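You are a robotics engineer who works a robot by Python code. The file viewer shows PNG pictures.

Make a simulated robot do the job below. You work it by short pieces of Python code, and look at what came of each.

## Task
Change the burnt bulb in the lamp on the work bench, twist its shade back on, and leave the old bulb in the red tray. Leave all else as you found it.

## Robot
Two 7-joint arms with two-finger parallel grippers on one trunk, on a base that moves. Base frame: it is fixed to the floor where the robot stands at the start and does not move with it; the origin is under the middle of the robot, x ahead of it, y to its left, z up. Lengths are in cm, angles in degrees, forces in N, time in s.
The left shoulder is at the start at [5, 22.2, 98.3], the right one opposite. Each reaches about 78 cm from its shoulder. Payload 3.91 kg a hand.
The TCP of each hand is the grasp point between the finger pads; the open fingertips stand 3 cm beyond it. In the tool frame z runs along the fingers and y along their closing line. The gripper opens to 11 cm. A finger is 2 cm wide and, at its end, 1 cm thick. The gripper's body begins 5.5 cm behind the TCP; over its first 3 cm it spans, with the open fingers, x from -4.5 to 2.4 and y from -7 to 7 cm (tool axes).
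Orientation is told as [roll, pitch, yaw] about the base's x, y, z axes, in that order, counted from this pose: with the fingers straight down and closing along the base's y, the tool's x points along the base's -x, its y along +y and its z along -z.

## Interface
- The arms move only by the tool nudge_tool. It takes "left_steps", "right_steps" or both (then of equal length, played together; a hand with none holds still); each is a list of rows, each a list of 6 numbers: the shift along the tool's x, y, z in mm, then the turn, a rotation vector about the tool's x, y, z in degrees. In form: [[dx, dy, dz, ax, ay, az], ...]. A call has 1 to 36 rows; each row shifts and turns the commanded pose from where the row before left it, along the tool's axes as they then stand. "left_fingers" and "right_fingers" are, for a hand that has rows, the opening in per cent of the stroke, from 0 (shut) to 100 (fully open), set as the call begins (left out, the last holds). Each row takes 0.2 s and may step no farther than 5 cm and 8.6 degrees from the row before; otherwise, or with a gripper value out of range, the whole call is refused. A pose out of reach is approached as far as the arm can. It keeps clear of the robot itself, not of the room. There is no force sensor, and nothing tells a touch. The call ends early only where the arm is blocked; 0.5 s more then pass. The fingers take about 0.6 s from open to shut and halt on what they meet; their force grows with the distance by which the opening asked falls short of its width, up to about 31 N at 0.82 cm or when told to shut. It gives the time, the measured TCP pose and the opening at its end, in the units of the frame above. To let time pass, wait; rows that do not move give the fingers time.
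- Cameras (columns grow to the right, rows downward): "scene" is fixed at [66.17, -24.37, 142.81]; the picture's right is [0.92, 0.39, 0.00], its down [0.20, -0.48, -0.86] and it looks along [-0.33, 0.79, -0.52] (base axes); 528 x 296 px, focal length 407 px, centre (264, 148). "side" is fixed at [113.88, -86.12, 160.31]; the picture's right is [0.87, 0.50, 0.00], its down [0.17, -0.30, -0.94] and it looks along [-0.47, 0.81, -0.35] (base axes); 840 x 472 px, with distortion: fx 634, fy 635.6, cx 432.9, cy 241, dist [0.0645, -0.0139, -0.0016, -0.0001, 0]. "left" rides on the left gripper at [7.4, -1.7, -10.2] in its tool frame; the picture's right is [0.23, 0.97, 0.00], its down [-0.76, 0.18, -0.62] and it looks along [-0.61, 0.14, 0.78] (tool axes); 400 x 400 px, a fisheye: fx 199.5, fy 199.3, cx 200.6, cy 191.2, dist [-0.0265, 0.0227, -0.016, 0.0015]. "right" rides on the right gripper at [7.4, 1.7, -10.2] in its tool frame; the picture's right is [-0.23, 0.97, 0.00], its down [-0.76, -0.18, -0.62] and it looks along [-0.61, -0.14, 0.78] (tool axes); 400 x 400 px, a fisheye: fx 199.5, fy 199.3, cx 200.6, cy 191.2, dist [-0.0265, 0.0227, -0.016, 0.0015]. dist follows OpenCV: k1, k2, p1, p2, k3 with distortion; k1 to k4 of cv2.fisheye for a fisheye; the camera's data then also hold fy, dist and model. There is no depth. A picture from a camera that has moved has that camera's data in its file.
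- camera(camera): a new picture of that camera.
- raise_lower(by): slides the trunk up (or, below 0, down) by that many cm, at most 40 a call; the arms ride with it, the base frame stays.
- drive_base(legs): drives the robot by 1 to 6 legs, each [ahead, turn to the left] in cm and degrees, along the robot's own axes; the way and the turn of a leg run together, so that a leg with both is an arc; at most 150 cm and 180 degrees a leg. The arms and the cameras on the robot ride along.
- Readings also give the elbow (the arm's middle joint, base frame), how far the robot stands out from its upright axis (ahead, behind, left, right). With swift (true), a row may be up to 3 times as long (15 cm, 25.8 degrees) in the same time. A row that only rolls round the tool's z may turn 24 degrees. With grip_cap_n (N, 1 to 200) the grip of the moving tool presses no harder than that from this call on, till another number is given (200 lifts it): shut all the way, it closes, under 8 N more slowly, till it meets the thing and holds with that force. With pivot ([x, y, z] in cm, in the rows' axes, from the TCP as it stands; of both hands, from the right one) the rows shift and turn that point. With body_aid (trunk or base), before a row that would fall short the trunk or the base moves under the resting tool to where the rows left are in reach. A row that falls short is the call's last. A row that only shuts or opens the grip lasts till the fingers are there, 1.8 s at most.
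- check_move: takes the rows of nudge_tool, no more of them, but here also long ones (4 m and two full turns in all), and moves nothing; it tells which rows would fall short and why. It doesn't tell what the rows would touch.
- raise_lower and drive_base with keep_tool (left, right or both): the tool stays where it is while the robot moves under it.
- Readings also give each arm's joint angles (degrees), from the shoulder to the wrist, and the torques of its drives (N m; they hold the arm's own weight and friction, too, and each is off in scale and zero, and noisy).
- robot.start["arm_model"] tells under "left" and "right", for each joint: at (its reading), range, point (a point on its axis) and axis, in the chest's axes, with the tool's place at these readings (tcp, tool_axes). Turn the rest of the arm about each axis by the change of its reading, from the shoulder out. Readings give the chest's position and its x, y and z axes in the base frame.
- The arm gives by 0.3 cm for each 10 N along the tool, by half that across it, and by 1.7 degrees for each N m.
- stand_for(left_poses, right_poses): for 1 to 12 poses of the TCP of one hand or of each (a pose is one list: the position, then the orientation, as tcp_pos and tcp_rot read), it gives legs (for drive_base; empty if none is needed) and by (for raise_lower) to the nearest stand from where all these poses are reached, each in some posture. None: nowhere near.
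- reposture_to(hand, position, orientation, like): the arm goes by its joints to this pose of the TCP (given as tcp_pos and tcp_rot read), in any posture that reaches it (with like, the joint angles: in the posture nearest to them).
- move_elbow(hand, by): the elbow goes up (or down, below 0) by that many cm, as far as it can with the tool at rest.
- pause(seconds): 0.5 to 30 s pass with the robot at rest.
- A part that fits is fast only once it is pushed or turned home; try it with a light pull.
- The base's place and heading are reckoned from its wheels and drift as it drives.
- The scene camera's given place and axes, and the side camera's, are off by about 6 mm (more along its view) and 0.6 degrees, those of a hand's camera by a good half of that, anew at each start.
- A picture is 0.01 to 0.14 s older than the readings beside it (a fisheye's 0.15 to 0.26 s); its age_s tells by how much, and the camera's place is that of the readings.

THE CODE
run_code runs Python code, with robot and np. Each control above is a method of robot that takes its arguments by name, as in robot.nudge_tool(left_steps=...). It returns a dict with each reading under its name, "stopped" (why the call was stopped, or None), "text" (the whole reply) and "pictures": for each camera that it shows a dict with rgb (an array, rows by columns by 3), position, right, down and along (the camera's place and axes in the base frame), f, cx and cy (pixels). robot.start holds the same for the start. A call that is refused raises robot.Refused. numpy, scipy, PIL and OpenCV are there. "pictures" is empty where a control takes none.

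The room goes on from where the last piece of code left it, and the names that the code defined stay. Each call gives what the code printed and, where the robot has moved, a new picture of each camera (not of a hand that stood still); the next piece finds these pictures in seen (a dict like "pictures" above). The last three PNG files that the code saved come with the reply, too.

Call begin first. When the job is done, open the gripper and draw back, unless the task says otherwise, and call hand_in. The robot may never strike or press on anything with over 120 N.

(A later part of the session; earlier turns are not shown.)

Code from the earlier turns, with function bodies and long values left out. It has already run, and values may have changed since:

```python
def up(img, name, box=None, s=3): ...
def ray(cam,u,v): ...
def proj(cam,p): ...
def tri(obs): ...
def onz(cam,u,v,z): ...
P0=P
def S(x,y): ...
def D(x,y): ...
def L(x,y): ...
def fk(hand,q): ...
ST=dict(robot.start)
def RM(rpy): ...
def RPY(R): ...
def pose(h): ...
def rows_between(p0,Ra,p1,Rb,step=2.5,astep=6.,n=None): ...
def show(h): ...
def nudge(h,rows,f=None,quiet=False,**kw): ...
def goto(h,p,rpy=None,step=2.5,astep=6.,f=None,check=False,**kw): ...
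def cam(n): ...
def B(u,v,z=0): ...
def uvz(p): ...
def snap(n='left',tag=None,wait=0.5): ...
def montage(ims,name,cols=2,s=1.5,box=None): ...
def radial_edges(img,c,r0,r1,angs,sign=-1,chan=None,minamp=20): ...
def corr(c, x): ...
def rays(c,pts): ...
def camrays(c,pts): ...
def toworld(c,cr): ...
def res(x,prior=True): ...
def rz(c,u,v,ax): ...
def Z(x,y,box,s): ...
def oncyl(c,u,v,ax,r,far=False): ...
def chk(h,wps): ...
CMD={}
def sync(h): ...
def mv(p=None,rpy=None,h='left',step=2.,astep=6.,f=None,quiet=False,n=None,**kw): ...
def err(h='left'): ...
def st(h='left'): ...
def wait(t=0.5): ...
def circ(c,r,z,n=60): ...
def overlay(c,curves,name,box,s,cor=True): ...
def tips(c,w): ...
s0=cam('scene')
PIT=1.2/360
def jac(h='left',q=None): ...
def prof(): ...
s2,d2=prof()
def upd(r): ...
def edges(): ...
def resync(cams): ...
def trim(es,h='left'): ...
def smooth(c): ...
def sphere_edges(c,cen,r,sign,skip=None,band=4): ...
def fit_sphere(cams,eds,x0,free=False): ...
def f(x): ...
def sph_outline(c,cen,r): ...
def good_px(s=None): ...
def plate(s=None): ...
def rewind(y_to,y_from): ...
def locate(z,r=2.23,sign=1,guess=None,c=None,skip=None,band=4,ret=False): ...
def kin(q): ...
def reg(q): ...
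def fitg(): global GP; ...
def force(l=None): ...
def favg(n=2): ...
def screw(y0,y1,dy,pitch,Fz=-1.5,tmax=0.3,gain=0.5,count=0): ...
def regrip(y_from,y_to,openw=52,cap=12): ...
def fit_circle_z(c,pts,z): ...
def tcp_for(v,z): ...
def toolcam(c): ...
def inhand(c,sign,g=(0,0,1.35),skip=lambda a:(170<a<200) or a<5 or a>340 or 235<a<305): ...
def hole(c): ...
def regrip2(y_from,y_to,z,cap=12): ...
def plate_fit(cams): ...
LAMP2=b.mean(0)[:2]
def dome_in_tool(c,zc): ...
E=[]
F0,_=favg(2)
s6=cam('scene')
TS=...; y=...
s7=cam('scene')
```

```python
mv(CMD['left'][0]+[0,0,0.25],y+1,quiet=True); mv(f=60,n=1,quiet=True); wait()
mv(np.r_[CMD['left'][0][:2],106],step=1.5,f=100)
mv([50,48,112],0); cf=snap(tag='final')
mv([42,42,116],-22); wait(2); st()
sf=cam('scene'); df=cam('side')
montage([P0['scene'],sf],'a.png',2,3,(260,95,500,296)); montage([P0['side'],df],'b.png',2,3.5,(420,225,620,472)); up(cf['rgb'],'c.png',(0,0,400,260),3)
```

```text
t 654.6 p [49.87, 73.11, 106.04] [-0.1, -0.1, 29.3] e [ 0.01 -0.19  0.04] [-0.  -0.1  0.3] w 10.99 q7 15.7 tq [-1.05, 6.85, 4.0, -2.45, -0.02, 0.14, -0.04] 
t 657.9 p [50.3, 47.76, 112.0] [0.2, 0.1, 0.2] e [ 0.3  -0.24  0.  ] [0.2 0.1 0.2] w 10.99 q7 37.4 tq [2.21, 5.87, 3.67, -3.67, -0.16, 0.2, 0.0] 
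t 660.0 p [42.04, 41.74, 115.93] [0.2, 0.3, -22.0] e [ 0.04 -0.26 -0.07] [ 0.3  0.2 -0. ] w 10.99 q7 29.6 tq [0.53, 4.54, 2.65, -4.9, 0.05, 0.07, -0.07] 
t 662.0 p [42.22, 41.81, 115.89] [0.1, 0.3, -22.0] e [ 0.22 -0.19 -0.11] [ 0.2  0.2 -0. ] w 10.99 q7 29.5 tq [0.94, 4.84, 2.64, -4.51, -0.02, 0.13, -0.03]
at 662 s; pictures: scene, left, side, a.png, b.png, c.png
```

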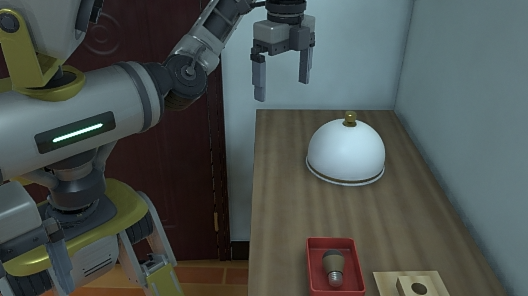

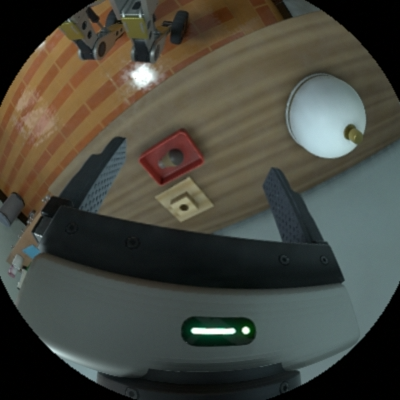

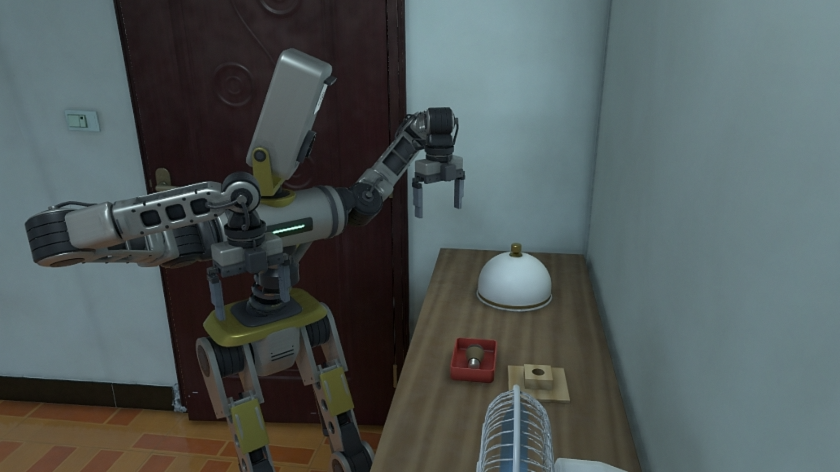

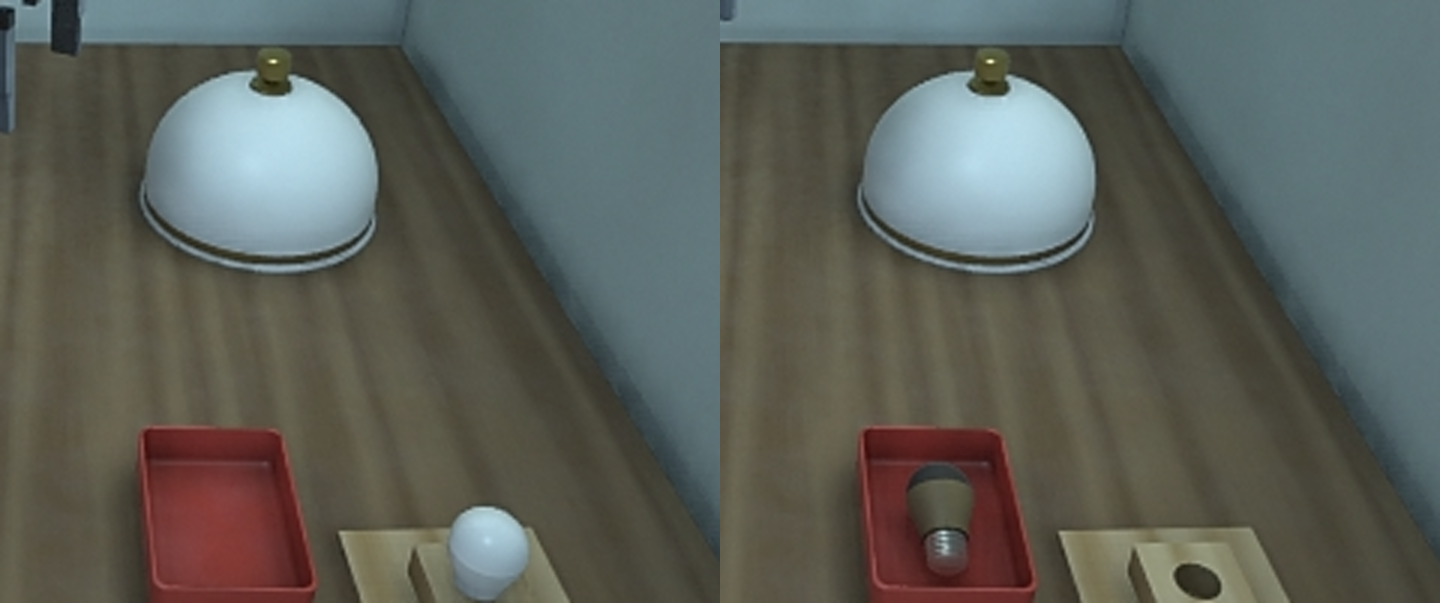

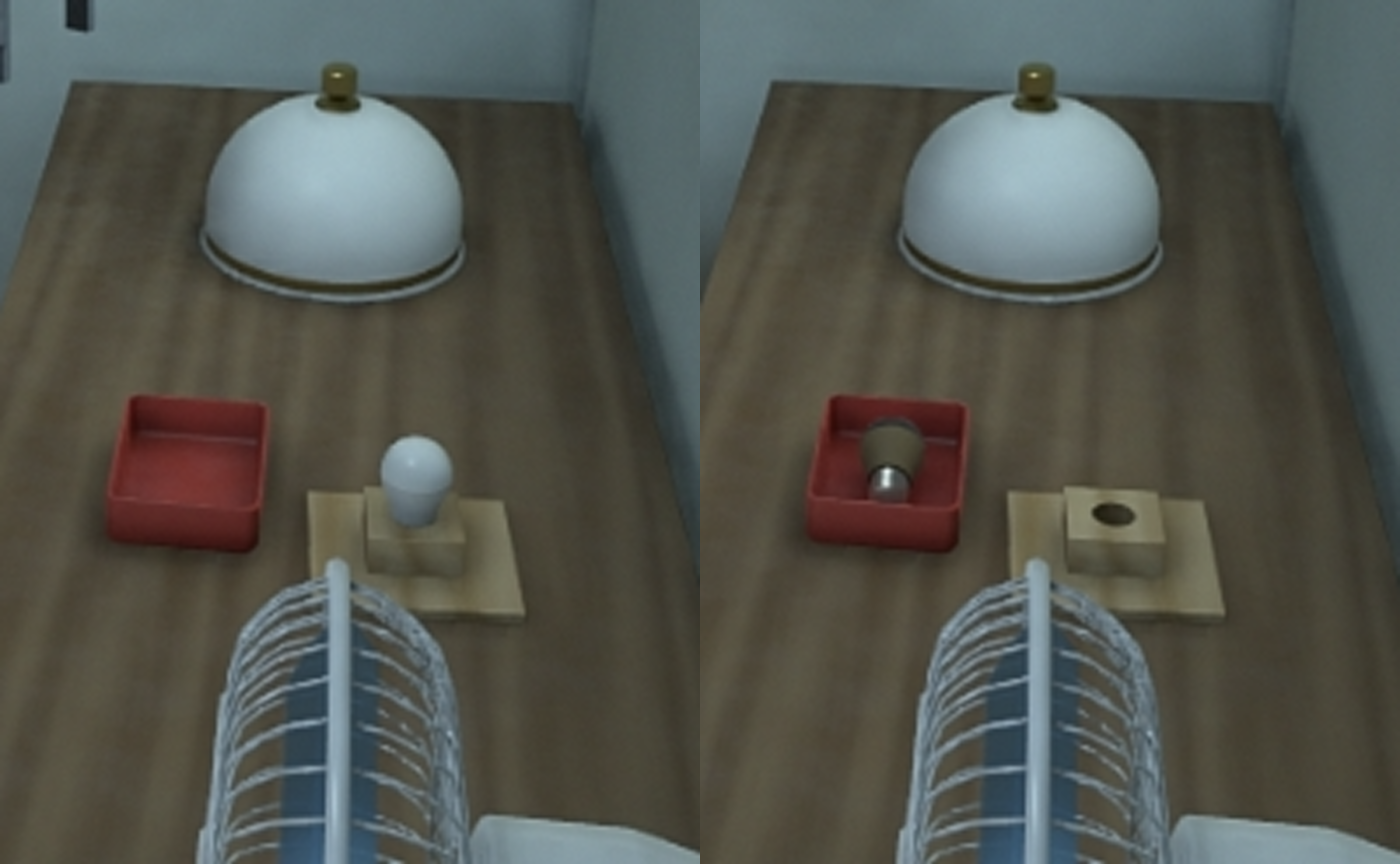

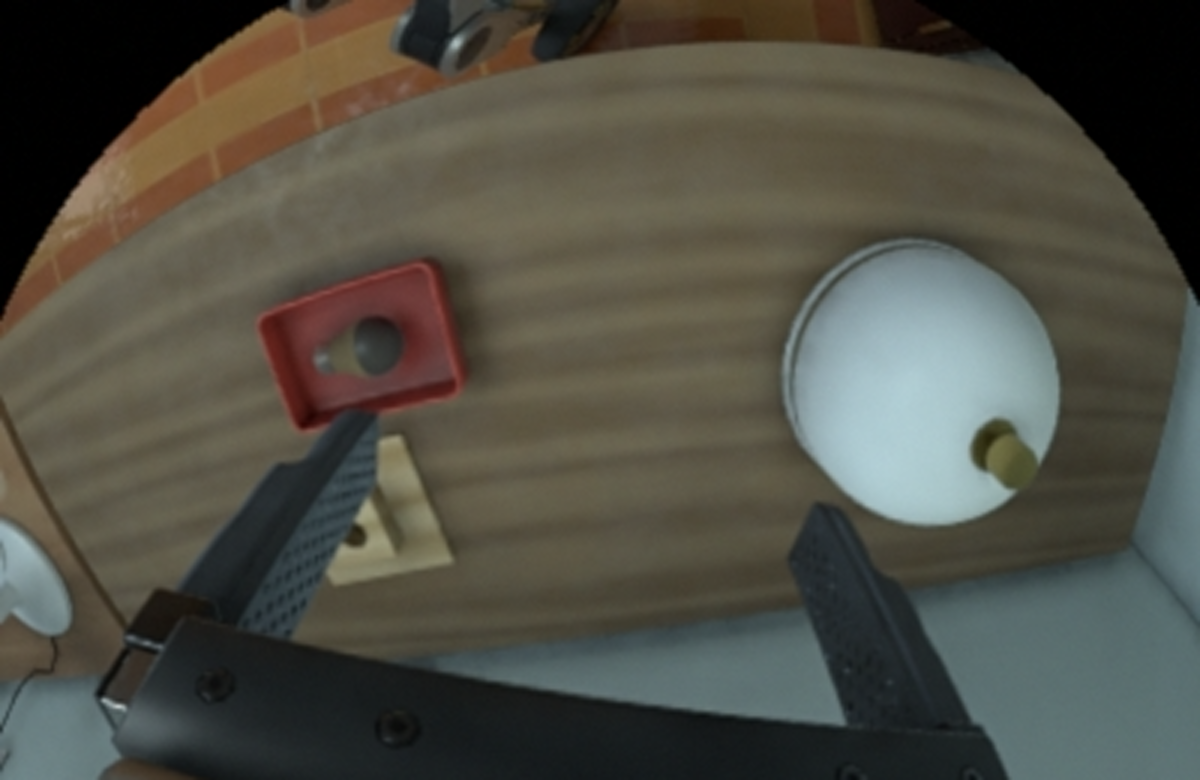

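Request:
hand_in()

```text
Handed in.
```

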